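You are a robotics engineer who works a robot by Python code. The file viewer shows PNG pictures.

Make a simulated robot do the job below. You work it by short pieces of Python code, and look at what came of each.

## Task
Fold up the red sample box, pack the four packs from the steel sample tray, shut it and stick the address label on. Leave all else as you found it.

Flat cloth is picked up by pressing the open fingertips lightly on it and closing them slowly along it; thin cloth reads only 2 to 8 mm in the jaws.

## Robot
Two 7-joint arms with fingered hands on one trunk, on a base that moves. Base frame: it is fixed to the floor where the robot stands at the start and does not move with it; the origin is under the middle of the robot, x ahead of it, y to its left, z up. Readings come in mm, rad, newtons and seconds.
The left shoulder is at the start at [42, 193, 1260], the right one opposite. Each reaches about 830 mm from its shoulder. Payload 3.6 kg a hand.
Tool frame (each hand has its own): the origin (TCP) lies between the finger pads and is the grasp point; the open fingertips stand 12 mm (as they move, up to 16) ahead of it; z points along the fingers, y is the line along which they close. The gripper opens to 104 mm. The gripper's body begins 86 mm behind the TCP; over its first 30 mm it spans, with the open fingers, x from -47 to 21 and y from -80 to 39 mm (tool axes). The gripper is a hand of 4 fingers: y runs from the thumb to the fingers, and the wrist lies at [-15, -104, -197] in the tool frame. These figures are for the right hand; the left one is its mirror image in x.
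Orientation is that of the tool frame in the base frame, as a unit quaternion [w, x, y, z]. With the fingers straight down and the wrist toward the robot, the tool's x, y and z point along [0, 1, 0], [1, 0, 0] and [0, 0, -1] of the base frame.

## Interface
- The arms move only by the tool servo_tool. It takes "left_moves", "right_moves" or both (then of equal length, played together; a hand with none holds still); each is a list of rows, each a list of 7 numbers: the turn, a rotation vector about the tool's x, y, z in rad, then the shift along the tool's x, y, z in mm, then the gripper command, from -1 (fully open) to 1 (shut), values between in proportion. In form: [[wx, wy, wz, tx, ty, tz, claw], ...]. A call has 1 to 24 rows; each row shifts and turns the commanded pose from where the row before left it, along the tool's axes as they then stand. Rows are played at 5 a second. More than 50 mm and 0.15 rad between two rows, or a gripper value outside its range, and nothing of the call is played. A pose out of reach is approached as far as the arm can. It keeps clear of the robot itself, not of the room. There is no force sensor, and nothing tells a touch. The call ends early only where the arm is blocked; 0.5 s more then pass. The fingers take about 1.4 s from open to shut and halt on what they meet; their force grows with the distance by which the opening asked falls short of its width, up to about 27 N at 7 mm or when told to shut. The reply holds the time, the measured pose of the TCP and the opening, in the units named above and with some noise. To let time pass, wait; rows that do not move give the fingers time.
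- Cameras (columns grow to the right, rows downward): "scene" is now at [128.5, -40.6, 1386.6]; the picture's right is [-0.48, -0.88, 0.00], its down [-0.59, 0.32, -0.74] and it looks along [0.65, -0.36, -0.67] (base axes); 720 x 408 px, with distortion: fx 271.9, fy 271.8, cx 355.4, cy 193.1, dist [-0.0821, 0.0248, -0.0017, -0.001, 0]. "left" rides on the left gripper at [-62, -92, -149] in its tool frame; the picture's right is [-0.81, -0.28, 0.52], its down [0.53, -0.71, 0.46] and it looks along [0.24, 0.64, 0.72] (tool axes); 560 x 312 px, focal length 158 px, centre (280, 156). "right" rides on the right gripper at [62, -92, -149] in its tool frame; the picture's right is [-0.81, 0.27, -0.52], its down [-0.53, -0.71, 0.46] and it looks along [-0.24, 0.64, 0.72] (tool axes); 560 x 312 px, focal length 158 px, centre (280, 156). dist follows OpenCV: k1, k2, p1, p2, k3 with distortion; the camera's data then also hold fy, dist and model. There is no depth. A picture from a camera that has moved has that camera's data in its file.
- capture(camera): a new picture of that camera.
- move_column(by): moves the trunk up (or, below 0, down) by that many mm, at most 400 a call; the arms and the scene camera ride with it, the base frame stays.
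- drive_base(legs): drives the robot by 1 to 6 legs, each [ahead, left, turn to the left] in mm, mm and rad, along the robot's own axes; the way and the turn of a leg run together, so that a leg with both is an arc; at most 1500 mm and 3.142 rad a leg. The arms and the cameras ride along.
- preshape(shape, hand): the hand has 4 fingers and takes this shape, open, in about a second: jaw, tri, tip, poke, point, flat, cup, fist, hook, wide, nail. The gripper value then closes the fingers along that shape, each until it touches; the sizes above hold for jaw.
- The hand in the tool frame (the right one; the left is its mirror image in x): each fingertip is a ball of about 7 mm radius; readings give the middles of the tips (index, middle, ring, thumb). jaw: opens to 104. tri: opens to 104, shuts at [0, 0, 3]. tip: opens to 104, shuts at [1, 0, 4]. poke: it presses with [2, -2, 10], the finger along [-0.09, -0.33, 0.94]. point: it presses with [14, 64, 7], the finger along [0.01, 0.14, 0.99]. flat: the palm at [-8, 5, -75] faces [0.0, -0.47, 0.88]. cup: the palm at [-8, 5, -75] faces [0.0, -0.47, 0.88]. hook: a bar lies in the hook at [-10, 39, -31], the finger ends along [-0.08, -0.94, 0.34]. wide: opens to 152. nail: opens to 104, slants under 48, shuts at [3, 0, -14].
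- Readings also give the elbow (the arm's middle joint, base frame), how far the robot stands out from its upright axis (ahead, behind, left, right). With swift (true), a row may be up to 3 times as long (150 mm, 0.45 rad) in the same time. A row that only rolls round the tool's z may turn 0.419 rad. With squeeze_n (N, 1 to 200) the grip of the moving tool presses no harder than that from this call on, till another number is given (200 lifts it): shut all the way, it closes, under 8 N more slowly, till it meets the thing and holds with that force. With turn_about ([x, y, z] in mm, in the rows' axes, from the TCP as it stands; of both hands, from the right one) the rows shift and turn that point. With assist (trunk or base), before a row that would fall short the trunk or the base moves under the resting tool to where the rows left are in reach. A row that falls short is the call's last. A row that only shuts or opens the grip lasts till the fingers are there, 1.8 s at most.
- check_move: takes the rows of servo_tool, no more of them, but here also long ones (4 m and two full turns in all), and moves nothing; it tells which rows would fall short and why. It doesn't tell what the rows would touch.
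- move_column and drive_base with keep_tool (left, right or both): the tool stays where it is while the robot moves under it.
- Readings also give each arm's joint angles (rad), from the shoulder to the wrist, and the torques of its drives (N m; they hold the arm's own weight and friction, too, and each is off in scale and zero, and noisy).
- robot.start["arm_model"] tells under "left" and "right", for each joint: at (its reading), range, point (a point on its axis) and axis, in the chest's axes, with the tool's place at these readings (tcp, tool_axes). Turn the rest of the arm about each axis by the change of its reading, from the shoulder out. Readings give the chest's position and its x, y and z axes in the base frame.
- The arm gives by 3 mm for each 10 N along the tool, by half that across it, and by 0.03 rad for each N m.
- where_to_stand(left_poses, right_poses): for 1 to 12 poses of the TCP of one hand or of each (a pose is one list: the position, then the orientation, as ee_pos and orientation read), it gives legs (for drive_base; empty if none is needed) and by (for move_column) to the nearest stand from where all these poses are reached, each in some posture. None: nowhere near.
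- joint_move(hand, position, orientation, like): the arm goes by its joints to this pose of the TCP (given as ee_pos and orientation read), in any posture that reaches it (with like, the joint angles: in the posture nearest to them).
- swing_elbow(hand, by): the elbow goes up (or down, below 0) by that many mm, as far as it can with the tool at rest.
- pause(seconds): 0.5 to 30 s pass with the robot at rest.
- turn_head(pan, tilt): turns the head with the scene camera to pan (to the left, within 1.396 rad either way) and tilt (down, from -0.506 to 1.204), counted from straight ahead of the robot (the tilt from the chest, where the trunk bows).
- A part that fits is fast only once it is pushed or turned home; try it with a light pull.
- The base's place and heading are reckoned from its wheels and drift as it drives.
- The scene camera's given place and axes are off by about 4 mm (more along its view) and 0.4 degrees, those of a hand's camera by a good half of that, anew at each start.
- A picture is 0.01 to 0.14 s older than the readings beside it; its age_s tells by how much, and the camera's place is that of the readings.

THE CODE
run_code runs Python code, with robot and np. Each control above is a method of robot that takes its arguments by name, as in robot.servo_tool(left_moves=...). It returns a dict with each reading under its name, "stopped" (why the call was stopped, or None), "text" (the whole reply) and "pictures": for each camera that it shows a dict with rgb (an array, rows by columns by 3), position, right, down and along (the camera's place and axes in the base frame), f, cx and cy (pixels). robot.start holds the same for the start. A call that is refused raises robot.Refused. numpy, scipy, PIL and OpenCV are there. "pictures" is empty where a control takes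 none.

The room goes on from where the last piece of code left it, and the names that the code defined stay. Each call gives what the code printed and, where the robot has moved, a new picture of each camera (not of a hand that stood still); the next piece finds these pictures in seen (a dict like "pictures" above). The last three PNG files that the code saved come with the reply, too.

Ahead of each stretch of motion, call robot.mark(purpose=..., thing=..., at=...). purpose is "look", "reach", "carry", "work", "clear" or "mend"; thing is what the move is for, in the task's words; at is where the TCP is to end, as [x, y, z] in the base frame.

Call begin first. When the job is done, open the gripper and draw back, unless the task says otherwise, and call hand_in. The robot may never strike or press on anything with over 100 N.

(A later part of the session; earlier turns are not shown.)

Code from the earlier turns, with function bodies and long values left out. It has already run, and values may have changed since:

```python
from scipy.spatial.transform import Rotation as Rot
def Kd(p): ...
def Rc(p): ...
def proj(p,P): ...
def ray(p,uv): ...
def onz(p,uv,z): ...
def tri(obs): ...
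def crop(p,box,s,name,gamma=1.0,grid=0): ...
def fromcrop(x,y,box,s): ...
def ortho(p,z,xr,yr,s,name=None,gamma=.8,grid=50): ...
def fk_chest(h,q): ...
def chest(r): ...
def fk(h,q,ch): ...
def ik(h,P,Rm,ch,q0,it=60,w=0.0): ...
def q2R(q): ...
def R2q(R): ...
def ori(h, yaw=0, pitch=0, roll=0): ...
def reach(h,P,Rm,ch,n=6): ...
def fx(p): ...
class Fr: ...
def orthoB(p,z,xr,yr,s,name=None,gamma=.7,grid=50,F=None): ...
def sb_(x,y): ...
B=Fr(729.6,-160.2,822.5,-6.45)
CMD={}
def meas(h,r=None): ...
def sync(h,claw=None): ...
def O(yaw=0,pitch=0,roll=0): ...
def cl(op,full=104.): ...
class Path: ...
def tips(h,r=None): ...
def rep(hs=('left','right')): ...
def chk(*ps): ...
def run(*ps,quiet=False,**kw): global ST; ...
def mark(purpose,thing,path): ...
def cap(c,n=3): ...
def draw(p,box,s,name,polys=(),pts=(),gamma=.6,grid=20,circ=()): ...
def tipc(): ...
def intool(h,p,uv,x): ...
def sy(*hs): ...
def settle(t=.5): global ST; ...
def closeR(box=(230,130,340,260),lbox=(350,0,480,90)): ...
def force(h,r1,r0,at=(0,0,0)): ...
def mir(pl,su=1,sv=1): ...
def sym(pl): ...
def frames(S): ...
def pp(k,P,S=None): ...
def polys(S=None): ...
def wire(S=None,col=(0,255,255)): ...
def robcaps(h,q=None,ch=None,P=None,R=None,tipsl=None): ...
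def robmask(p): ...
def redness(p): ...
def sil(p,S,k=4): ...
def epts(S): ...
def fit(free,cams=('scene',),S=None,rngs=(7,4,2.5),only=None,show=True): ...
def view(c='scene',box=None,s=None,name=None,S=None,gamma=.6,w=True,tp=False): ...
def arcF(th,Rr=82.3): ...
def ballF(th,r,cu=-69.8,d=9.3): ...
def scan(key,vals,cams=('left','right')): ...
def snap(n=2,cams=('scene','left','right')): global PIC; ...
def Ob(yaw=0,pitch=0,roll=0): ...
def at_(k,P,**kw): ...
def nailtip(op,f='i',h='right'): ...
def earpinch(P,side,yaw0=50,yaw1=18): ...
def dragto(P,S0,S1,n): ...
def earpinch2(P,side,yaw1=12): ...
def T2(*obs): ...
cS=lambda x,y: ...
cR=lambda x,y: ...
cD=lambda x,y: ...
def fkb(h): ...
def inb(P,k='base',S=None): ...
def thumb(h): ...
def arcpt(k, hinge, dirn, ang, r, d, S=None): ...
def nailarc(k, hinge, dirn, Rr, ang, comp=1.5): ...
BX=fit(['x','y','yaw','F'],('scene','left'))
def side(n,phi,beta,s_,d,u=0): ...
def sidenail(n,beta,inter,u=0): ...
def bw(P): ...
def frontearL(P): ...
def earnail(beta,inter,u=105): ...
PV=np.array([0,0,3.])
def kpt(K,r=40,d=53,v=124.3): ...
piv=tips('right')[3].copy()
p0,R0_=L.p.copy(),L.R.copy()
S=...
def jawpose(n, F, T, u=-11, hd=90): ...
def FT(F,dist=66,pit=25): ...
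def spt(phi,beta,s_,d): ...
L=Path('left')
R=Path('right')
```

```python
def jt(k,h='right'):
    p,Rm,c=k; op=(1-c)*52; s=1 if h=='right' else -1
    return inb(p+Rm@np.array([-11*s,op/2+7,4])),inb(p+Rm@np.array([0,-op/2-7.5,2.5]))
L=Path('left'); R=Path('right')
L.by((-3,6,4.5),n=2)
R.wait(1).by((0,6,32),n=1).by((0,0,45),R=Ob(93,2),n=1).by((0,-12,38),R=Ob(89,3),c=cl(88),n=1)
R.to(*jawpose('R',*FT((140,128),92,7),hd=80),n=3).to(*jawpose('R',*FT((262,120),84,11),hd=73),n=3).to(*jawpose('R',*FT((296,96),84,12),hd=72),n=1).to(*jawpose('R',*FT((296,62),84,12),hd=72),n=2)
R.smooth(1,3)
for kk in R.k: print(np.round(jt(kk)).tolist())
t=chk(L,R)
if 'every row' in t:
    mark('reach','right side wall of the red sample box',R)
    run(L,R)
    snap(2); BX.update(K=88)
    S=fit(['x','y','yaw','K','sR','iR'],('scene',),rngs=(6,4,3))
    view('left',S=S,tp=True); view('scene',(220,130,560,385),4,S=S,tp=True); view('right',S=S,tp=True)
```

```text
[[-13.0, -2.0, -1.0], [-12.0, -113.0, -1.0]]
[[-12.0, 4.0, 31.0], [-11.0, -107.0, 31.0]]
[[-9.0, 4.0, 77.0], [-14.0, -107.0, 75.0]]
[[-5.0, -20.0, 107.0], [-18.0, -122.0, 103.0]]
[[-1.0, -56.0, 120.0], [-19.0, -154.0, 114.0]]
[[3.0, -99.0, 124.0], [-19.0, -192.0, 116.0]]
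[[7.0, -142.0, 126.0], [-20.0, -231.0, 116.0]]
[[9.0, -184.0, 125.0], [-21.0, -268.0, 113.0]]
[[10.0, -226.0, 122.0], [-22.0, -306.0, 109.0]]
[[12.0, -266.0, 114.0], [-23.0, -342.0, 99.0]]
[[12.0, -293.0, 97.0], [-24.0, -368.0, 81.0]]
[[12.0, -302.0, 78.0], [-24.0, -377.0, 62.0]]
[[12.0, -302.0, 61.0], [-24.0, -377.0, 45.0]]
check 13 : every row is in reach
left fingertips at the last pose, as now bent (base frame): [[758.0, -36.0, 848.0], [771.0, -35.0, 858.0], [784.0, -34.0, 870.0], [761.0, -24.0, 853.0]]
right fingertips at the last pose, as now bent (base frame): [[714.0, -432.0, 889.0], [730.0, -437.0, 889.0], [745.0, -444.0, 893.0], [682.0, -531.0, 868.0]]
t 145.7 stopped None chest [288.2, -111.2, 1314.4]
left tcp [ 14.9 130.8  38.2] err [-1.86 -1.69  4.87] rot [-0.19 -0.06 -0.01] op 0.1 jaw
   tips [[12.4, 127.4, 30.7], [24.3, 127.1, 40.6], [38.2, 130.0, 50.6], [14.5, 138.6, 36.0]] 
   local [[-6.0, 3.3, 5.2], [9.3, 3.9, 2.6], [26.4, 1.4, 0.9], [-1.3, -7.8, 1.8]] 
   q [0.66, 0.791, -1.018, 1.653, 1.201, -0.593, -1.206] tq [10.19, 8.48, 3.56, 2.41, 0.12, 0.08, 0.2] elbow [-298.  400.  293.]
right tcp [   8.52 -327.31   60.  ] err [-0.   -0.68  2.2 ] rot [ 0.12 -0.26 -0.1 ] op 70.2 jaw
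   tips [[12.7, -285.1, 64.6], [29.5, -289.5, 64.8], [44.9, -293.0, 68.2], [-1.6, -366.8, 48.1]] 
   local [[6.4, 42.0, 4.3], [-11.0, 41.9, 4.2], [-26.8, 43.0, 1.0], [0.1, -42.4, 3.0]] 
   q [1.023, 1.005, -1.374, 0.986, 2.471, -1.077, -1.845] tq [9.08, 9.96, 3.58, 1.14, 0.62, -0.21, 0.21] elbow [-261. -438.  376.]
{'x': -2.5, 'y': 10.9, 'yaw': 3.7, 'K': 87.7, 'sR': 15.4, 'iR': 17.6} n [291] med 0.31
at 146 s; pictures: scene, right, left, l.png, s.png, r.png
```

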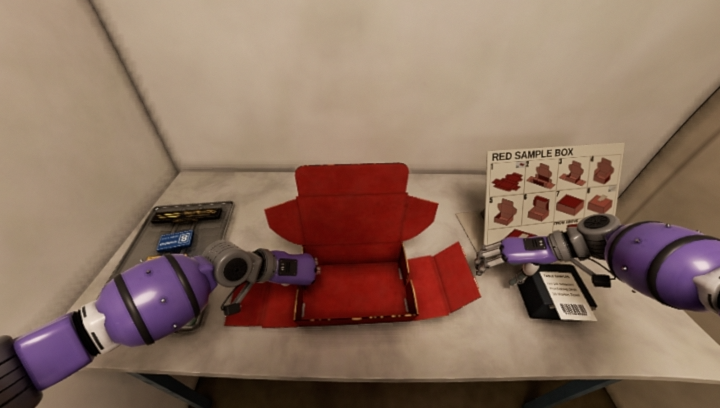

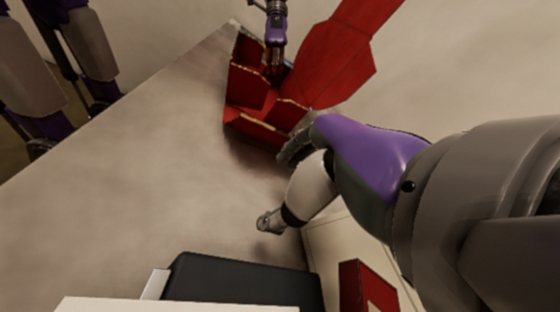

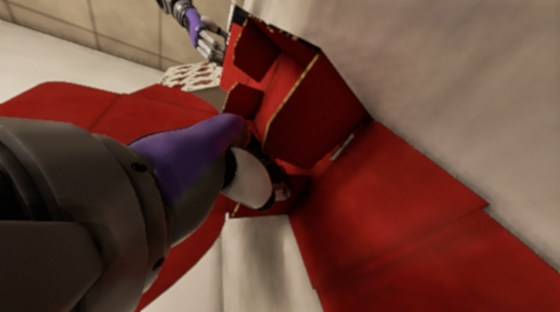

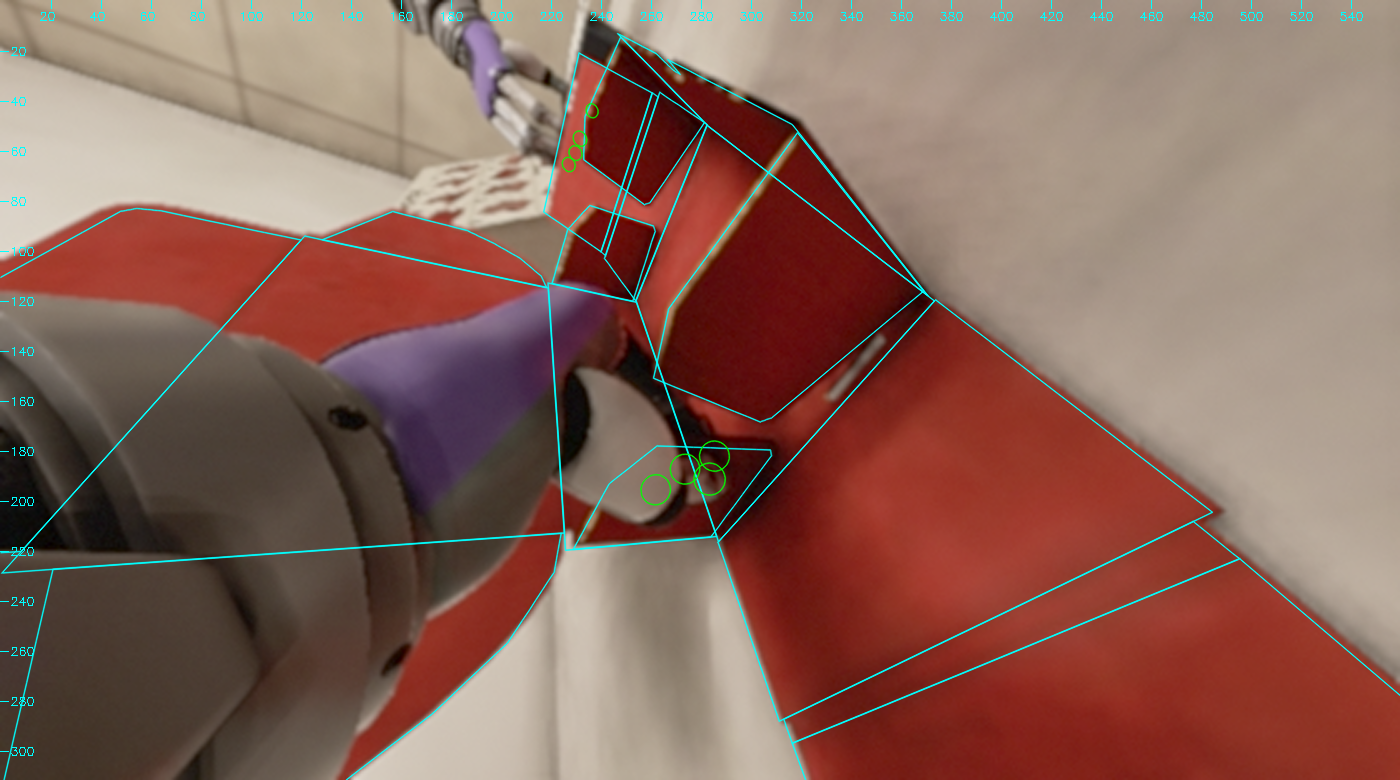

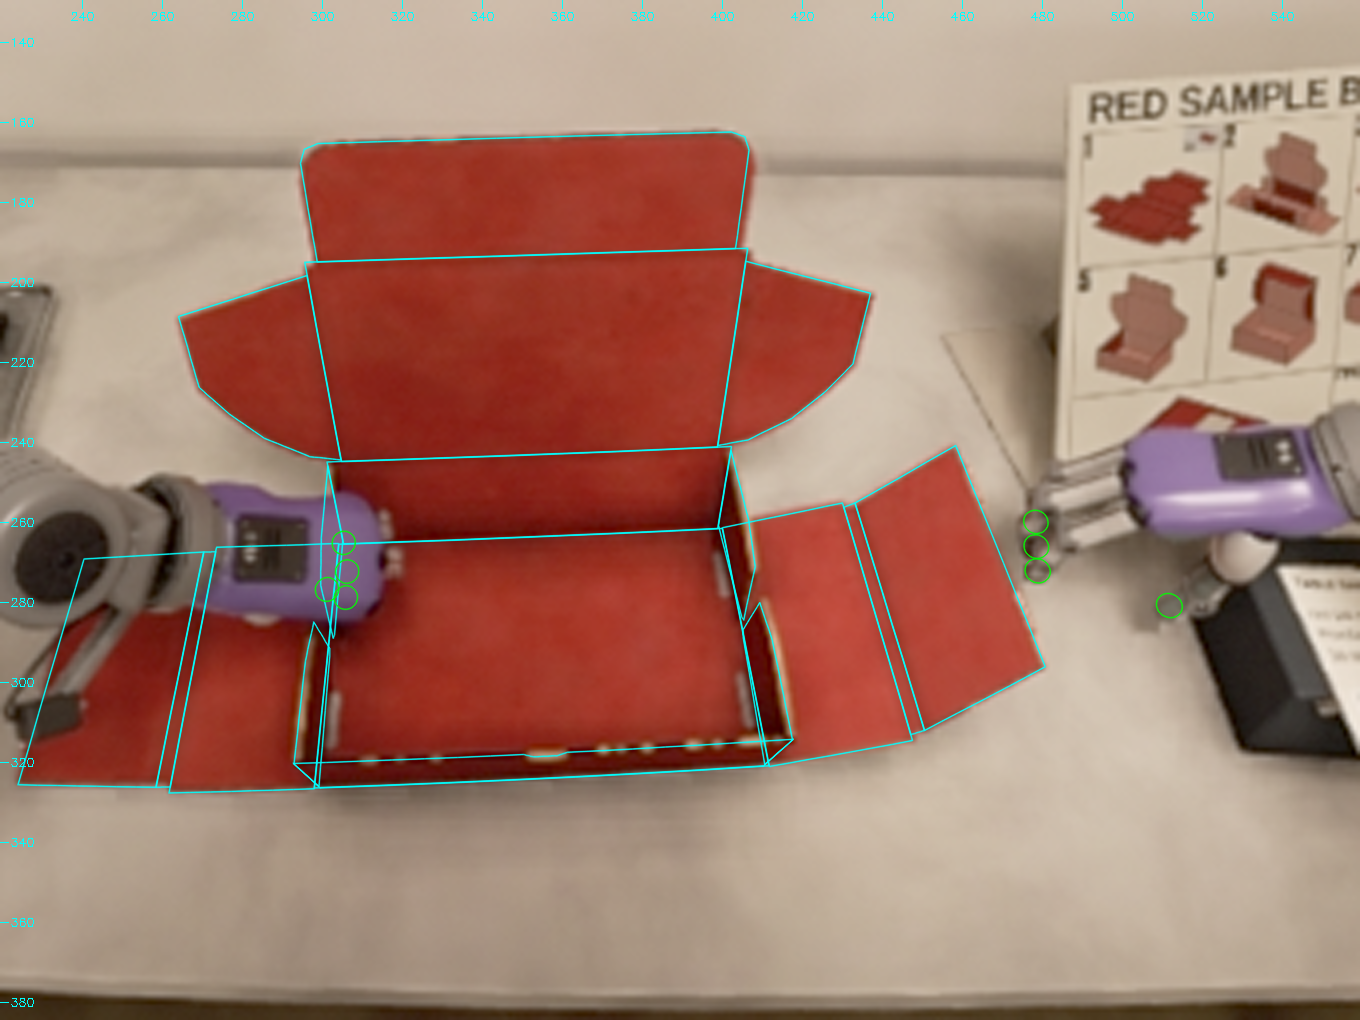

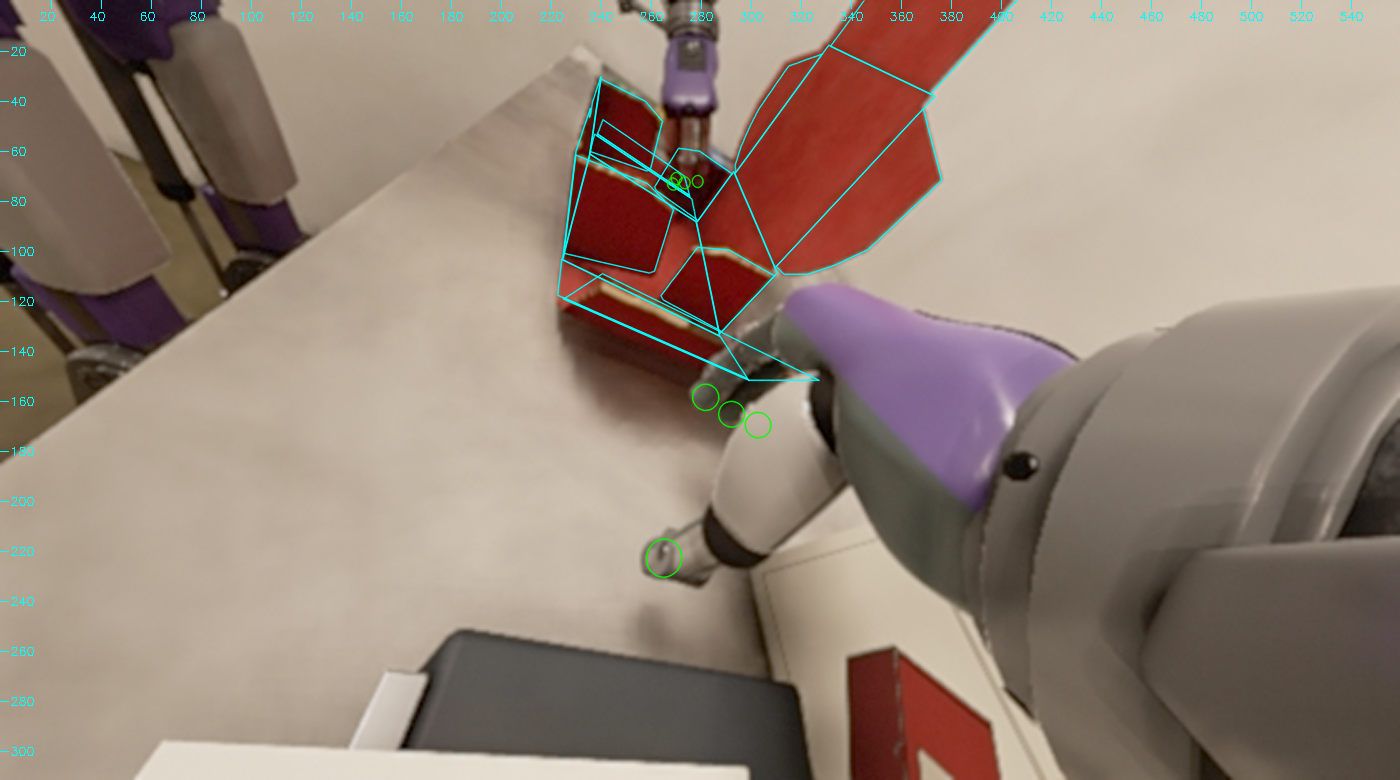

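```python
R3=PIC['right']; S3=PIC['scene']
BX.update(x=-2.5,y=10.9,yaw=3.7,K=87.7)
R=Path('right')
for F,d_,p_,hd,u_ in (((274,58),82,13,74,-11),((250,56),80,15,76,-12),((228,60),77,18,79,-13),((206,76),74,21,82,-13),((184,91),70,24,85,-12),((160,101),68,26,88,-11),((137,106),66,27,90,-11)):
    R.to(*jawpose('R',*FT(F,d_,p_),u=u_,hd=hd),n=1)
for kk in R.k: print(np.round(jt(kk)).tolist())
if 'every row' in chk(R):
    mark('work','right side wall of the red sample box',R)
    run(R)
    snap(2); BX.update(sR=82,bR=28,iR=28)
    S=fit(['x','y','yaw','K'],('scene',),rngs=(6,4,3),only=['F','sL','iL','lid','tuck','dL','dR','K'])
    view('left',S=S,tp=True); view('scene',(270,160,500,350),6,S=S,tp=True); view('right',S=S,tp=True)
```

```text
[[11.0, -279.0, 57.0], [-22.0, -353.0, 40.0]]
[[8.0, -254.0, 55.0], [-21.0, -327.0, 36.0]]
[[5.0, -231.0, 59.0], [-20.0, -301.0, 37.0]]
[[3.0, -208.0, 75.0], [-18.0, -275.0, 50.0]]
[[2.0, -185.0, 90.0], [-15.0, -248.0, 63.0]]
[[1.0, -160.0, 100.0], [-12.0, -222.0, 72.0]]
[[0.0, -137.0, 105.0], [-11.0, -196.0, 77.0]]
check 7 : every row is in reach
right fingertips at the last pose, as now bent (base frame): [[704.0, -277.0, 935.0], [721.0, -277.0, 935.0], [737.0, -279.0, 939.0], [707.0, -353.0, 897.0]]
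t 147.6 stopped None chest [287.8, -111.1, 1314.7]
right tcp [  -3.97 -158.05   95.  ] err [-1.33 -0.69 -0.26] rot [ 0.3  -0.03  0.03] op 50.5 jaw
   tips [[-12.0, -128.7, 105.9], [4.7, -126.4, 106.9], [21.7, -125.7, 110.1], [-2.0, -186.7, 76.8]] 
   local [[6.1, 31.5, 4.0], [-10.7, 33.0, 3.7], [-27.7, 34.1, 0.6], [-0.1, -33.9, 3.0]] 
   q [1.012, 0.824, -1.307, 1.133, 2.492, -1.164, -1.859] tq [8.31, 5.91, 3.26, 2.69, 0.62, -0.43, 0.07] elbow [-231. -397.  351.]
{'x': -5.9, 'y': 16.2, 'yaw': 2.1, 'K': 88.8} n [183] med 0.26
at 148 s; pictures: scene, right, l.png, s.png, r.png
```

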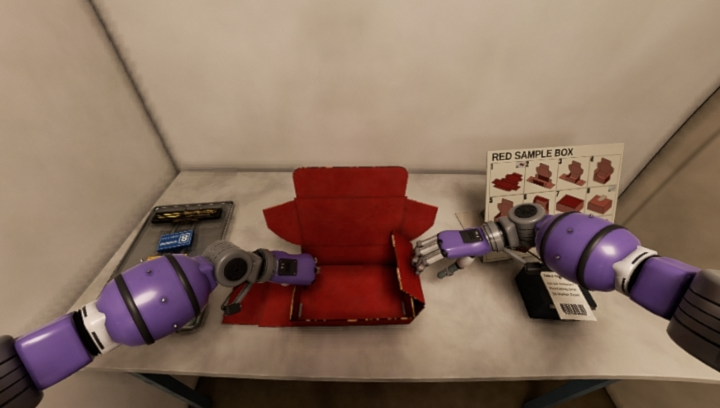

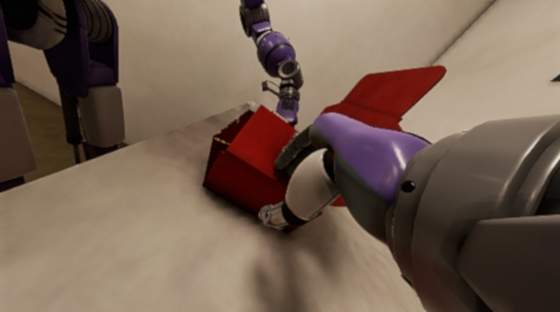

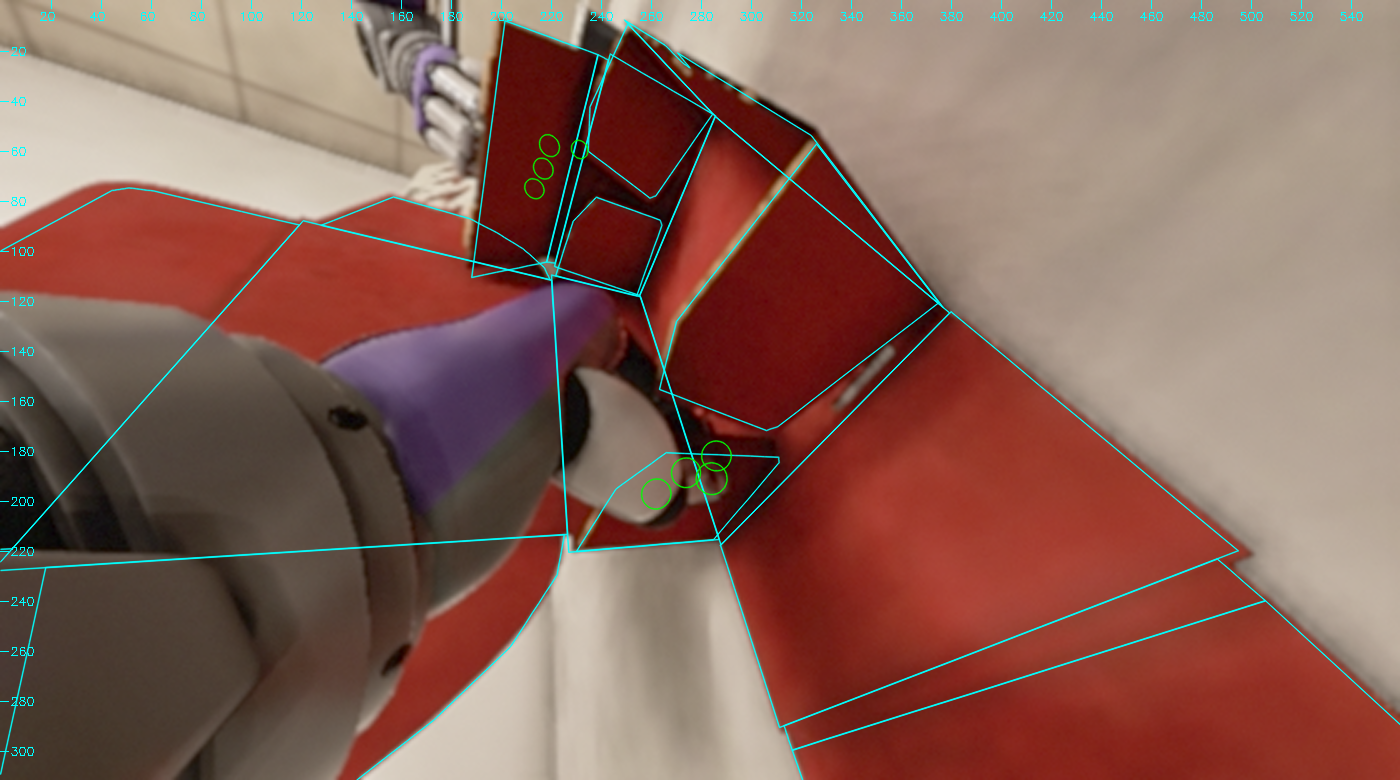

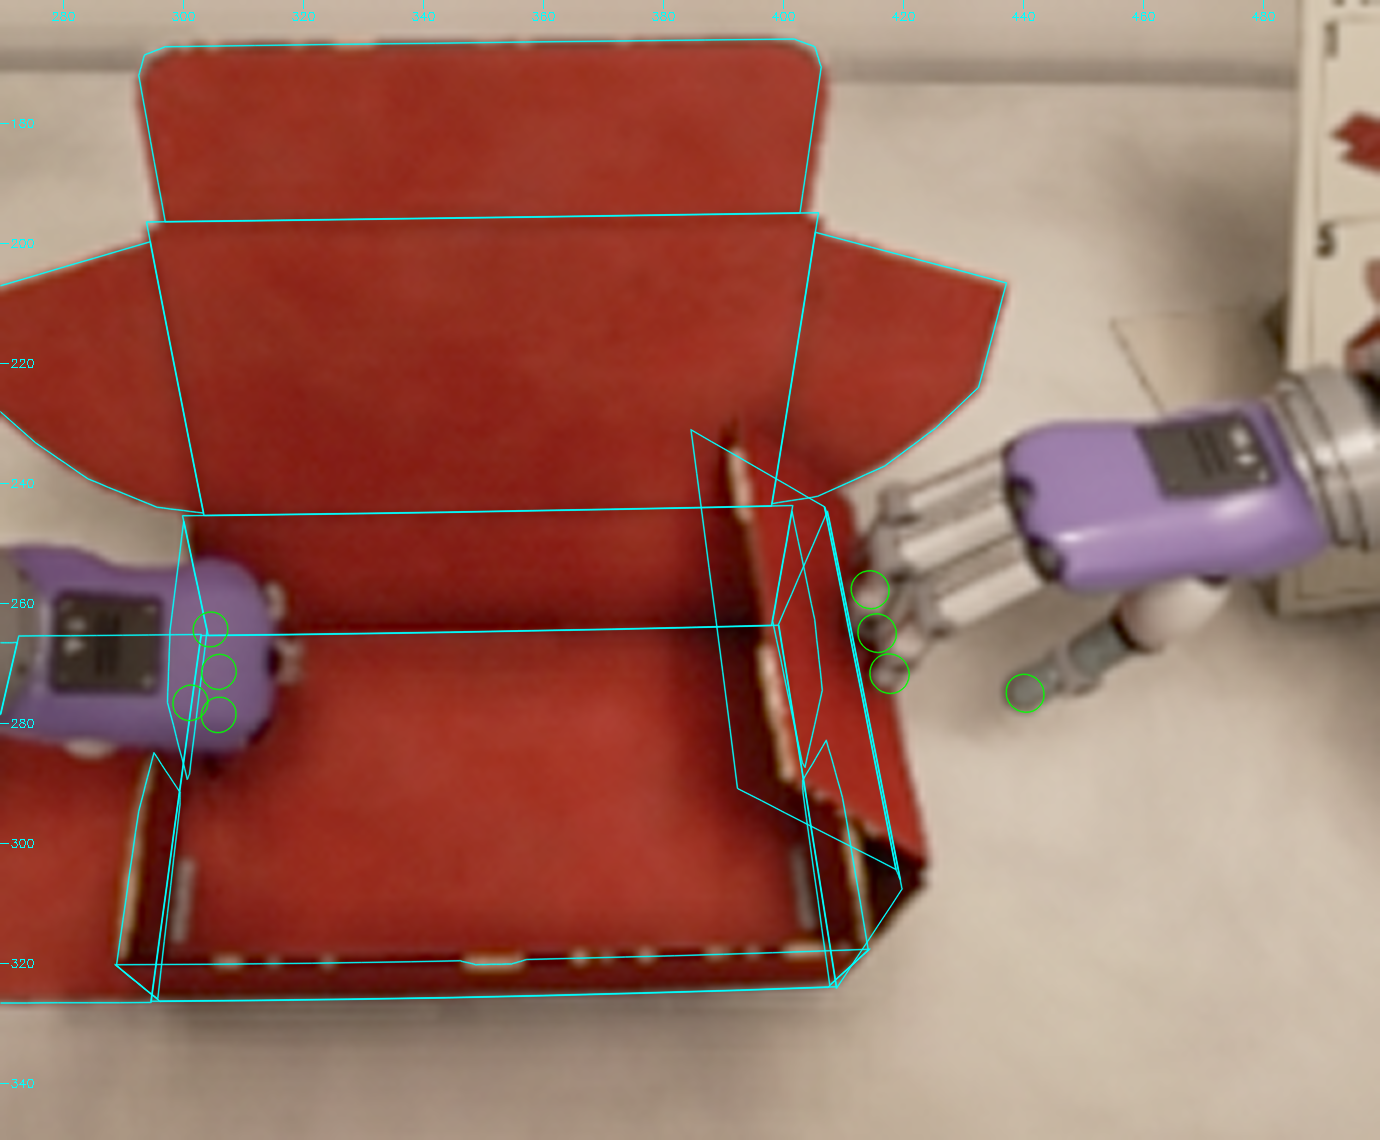

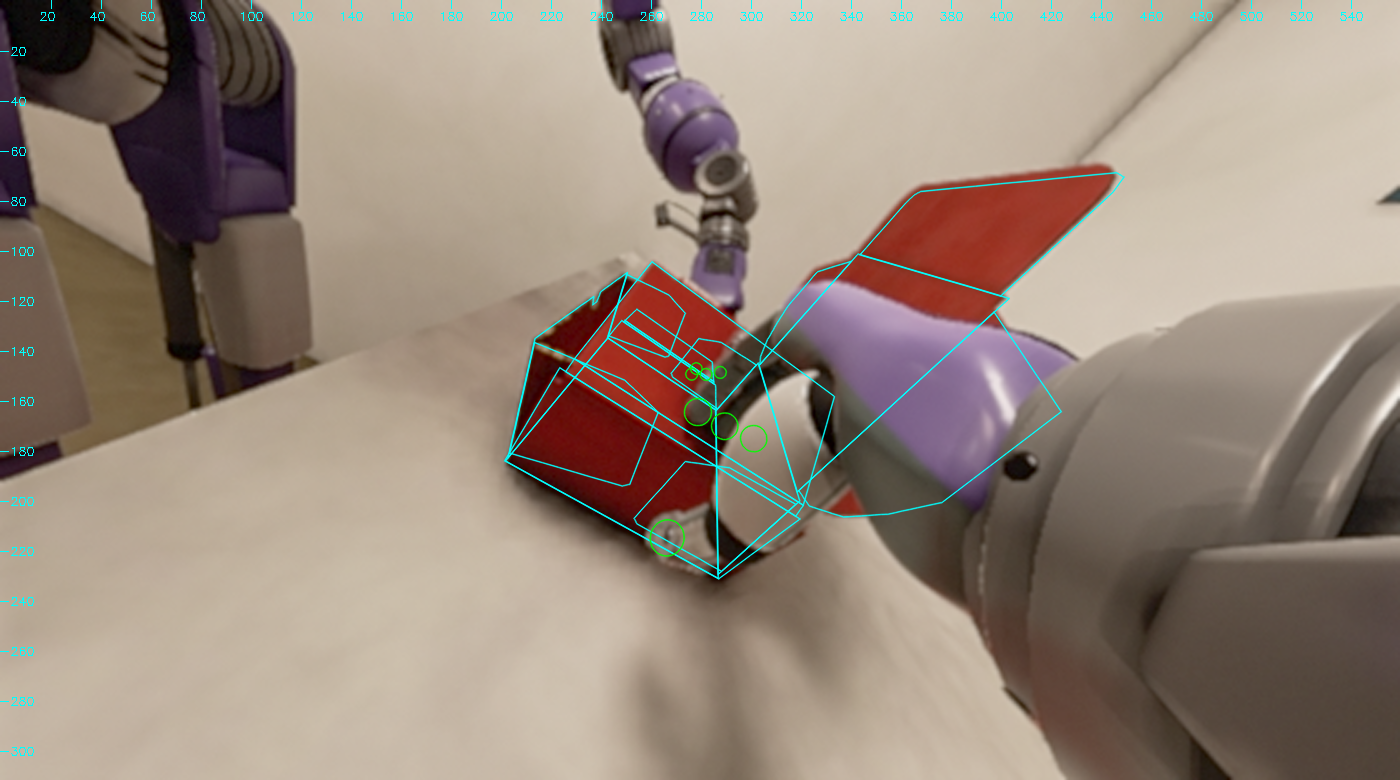

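```python
BX.update(S)
def fitside(n,cams=('scene','left','right'),rngs=(8,5,3),extra=()):
    S=dict(BX)
    for it in range(3):
        S=fit(['s'+n,'i'+n,*extra],cams,S=S,rngs=rngs if it==0 else rngs[-2:],show=False)
        m=(S['b'+n]+S['i'+n])/2; S['b'+n]=S['i'+n]=m
    print({k:round(S[k],1) for k in ('s'+n,'i'+n,*extra)}); return S
BX.update(sR=77)
S=fitside('R'); BX.update(S)
print(inb(tips('right'),'iR').round(1))
R=Path('right')
for F,T in (((125,106),(184,76)),((110,106),(168,75)),((96,103),(154,73)),((84,97),(142,69)),((77,89),(137.5,63))):
    R.to(*jawpose('R',F,T,u=-8),n=1)
for kk in R.k: print(np.round(jt(kk)).tolist())
if 'every row' in chk(R):
    mark('work','right side wall of the red sample box',R)
    run(R)
    snap(2); BX.update(sR=88,bR=50,iR=50)
    S=fit(['x','y','yaw','K'],('scene',),rngs=(6,4,3),only=['F','sL','iL','lid','tuck','dL','dR','K'])
    view('left',S=S,tp=True); view('scene',(270,160,500,350),6,S=S,tp=True); view('right',S=S,tp=True,box=(140,40,460,290),s=4)
```

```text
{'sR': 73.5, 'iR': 29.2}
[[ -11.4 -235.5   -8.4]
 [   5.4 -237.3   -7.8]
 [  22.4 -239.8  -10. ]
 [  -3.5 -174.9  -32.5]]
[[3.0, -125.0, 105.0], [-8.0, -185.0, 77.0]]
[[3.0, -110.0, 105.0], [-8.0, -169.0, 76.0]]
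[[3.0, -96.0, 102.0], [-8.0, -155.0, 74.0]]
[[3.0, -84.0, 96.0], [-8.0, -143.0, 70.0]]
[[3.0, -77.0, 88.0], [-8.0, -138.0, 64.0]]
check 5 : every row is in reach
right fingertips at the last pose, as now bent (base frame): [[705.0, -220.0, 913.0], [722.0, -220.0, 914.0], [739.0, -222.0, 918.0], [706.0, -281.0, 888.0]]
t 149.0 stopped None chest [288.6, -109.8, 1313.1]
right tcp [-10.89 -92.41  85.  ] err [-0.96  0.2   4.67] rot [ 0.45 -0.32 -0.18] op 50.6 jaw
   tips [[-18.1, -62.2, 94.0], [-1.3, -60.4, 94.9], [14.9, -62.2, 98.5], [-9.7, -122.2, 68.6]] 
   local [[6.1, 31.5, 4.0], [-10.7, 33.0, 3.7], [-26.9, 32.2, -0.4], [-0.1, -33.9, 3.0]] 
   q [1.03, 0.782, -1.382, 1.312, 2.391, -0.915, -1.7] tq [7.21, 4.79, 2.79, 2.51, -0.08, 0.05, 0.05] elbow [-224. -391.  344.]
{'x': -5.9, 'y': 17.4, 'yaw': 2.0, 'K': 88.9} n [175] med 0.26
at 149 s; pictures: scene, right, l.png, s.png, r.png
```

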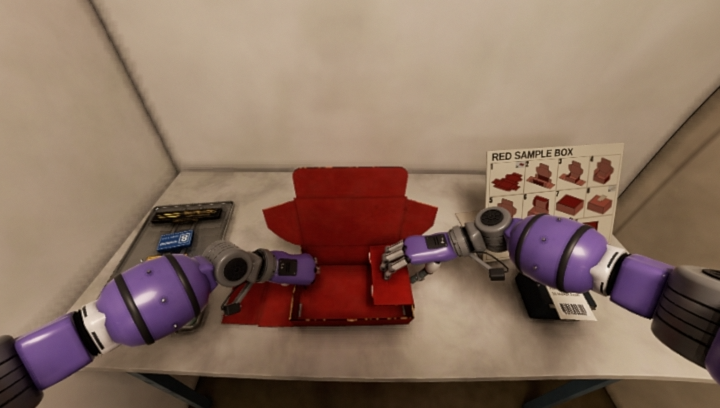

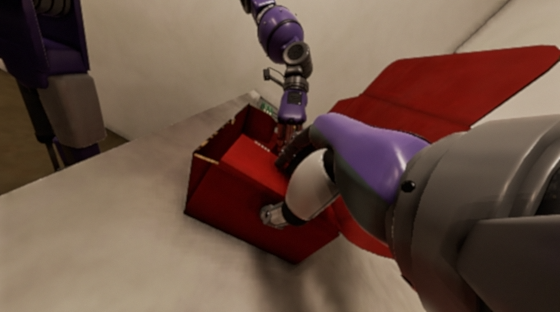

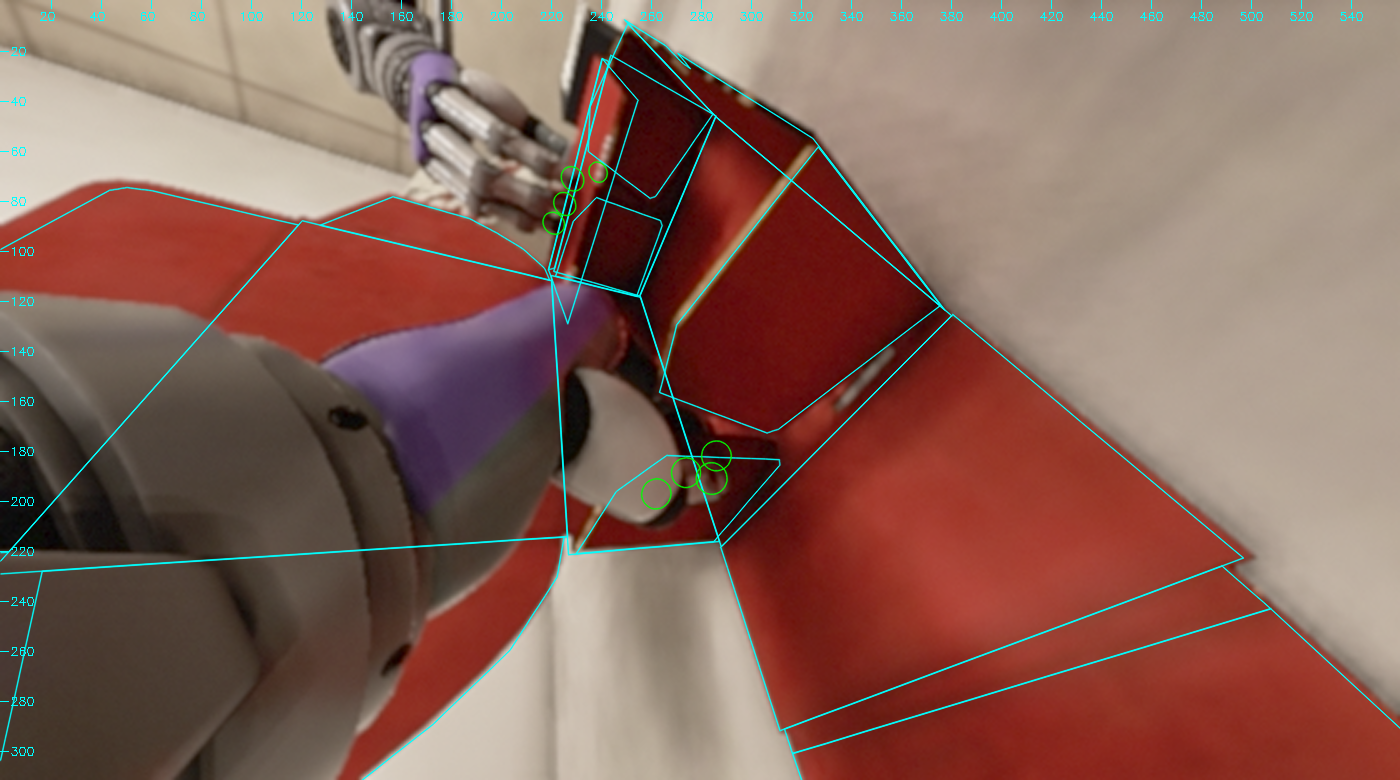

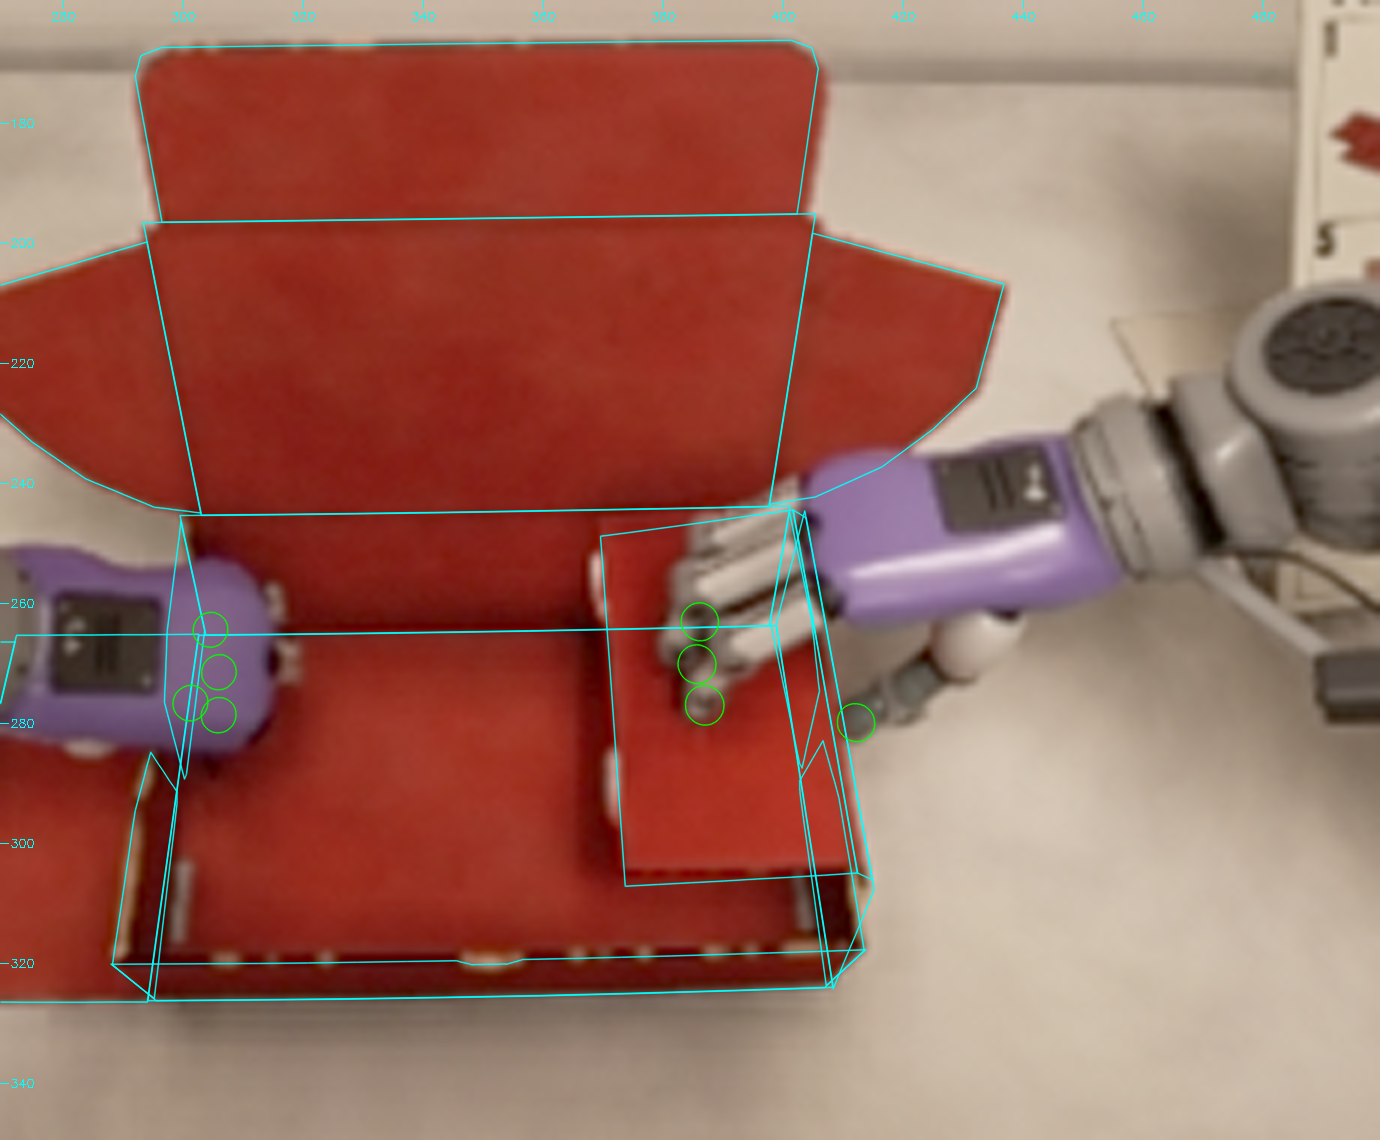

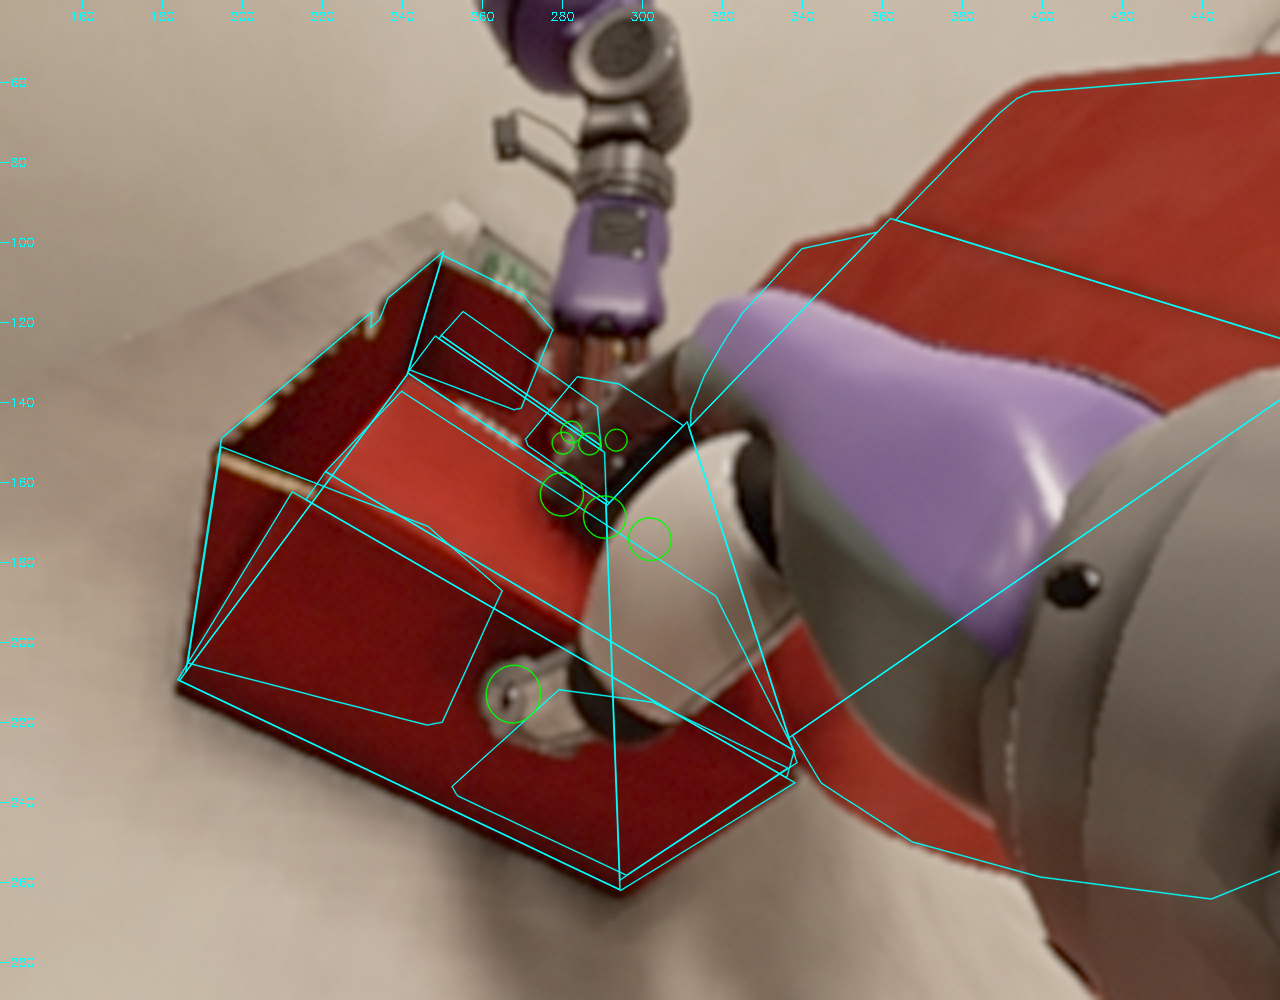

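```python
BX.update(S)
R=Path('right')
for F,T in (((71,76),(138,55)),((70.5,64),(138,47)),((74,53),(138,40)),((80,44),(138,34)),((87,37),(138,30)),((94,32),(138,27))):
    R.to(*jawpose('R',F,T,u=-8),n=1)
R.wait(1)
for kk in R.k: print(np.round(jt(kk)).tolist())
if 'every row' in chk(R):
    mark('work','right inner wall of the red sample box',R)
    run(R)
    snap(2); BX.update(sR=90,bR=80,iR=80,F=86)
    S=fit(['x','y','yaw','K','F'],('scene',),rngs=(6,4,3),only=['F','sL','iL','lid','tuck','dL','dR','K'])
    view('left',S=S,tp=True,box=(160,0,400,220),s=5); view('scene',(340,220,460,340),10,S=S,tp=True); view('right',S=S,tp=True,box=(140,40,460,290),s=4)
    print(inb(tips('right'),S=S).round(1))
```

```text
[[3.0, -71.0, 75.0], [-8.0, -138.0, 56.0]]
[[3.0, -71.0, 63.0], [-8.0, -138.0, 48.0]]
[[3.0, -74.0, 52.0], [-8.0, -138.0, 41.0]]
[[3.0, -80.0, 43.0], [-8.0, -138.0, 35.0]]
[[3.0, -87.0, 36.0], [-8.0, -138.0, 31.0]]
[[3.0, -94.0, 31.0], [-8.0, -138.0, 28.0]]
[[3.0, -94.0, 31.0], [-8.0, -138.0, 28.0]]
check 7 : every row is in reach
right fingertips at the last pose, as now bent (base frame): [[704.0, -225.0, 858.0], [721.0, -225.0, 858.0], [737.0, -227.0, 862.0], [705.0, -291.0, 851.0]]
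STOPPED time: 150.2
left_ee_pos: [761.3, -27.4, 859.4]
left_orientation: [0.01, 0.966, -0.041, 0.256]
left_opening: 0.1
left_shape: jaw
left_fingertips: [[-6.0, 4.3, 3.7], [10.7, 1.4, 3.0], [27.3, -1.7, -0.5], [-1.2, -9.2, 2.5]]
left_joint angles: [0.663, 0.794, -1.014, 1.653, 1.199, -0.6, -1.201]
left_joint torques: [11.29, 4.28, 4.38, 5.81, 0.83, 0.66, 0.16]
left_elbow: [480.3, 272.8, 1115.5]
right_ee_pos: [712.2, -243.6, 906.6]
right_orientation: [0.011, 0.039, 0.988, 0.152]
right_opening: 43.1
right_shape: jaw
right_fingertips: [[5.7, 31.0, 4.0], [-11.2, 31.9, 3.1], [-27.4, 29.4, -0.3], [0.1, -25.3, 3.1]]
right_joint angles: [1.119, 0.777, -1.471, 1.381, 2.276, -0.836, -1.552]
right_joint torques: [7.63, 0.75, 2.27, 2.56, -0.38, 0.61, 0.02]
right_elbow: [476.5, -518.8, 1180.0]
right joints allow a turn about the tool's z of: [0.524, -2.094]
trunk travel left (down, up): [-535.0, 1.0]
robot x, y, heading: [306.7, -110.7, -0.089]
stands out: [480.0, 260.0, 475.0, 459.0]
chest position: [290.8, -111.3, 1313.6]
chest axes: [[0.987, -0.0933, -0.1307], [0.0942, 0.9956, 0.0002], [0.1301, -0.0125, 0.9914]]
head pan, tilt: [-0.002, 0.719]
stopped in row 4 (right hand): the arm was blocked; the commanded pose is now the measured one
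t 150.2 stopped stopped in row 4 (right hand): the arm was blocked; the commanded pose is now the measured one chest [290.8, -111.3, 1313.6]
left tcp [ 16.58 135.52  36.9 ] err [-0.18  3.03  3.57] rot [0.09 0.32 0.19] op 0.1 jaw
   tips [[13.3, 131.1, 30.7], [27.4, 134.4, 39.6], [40.0, 137.9, 50.9], [16.5, 144.7, 34.1]] 
   local [[-6.0, 4.3, 3.7], [10.7, 1.4, 3.0], [27.3, -1.7, -0.5], [-1.2, -9.2, 2.5]] 
   q [0.663, 0.794, -1.014, 1.653, 1.199, -0.6, -1.201] tq [11.29, 4.28, 4.38, 5.81, 0.83, 0.66, 0.16] elbow [-296.  402.  293.]
right tcp [ -7.92 -84.83  84.1 ] err [ 1.9  14.4  50.02] rot [11.04 -0.19 -0.13] op 43.1 jaw
   tips [[-14.7, -54.3, 89.6], [2.2, -53.1, 90.9], [18.5, -56.0, 93.5], [-7.2, -108.0, 73.5]] 
   local [[5.7, 31.0, 4.0], [-11.2, 31.9, 3.1], [-27.4, 29.4, -0.3], [0.1, -25.3, 3.1]] 
   q [1.119, 0.777, -1.471, 1.381, 2.276, -0.836, -1.552] tq [7.63, 0.75, 2.27, 2.56, -0.38, 0.61, 0.02] elbow [-211. -385.  358.]
{'x': -6.7, 'y': 27.5, 'yaw': 2.4, 'K': 88.3, 'F': 76.4} n [174] med 0.23
[[ -11.4  -81.4   88.3]
 [   5.5  -81.    89.6]
 [  21.6  -84.5   92.2]
 [  -6.2 -135.4   72.2]]
at 150 s; pictures: scene, right, left, l.png, s.png, r.png
```

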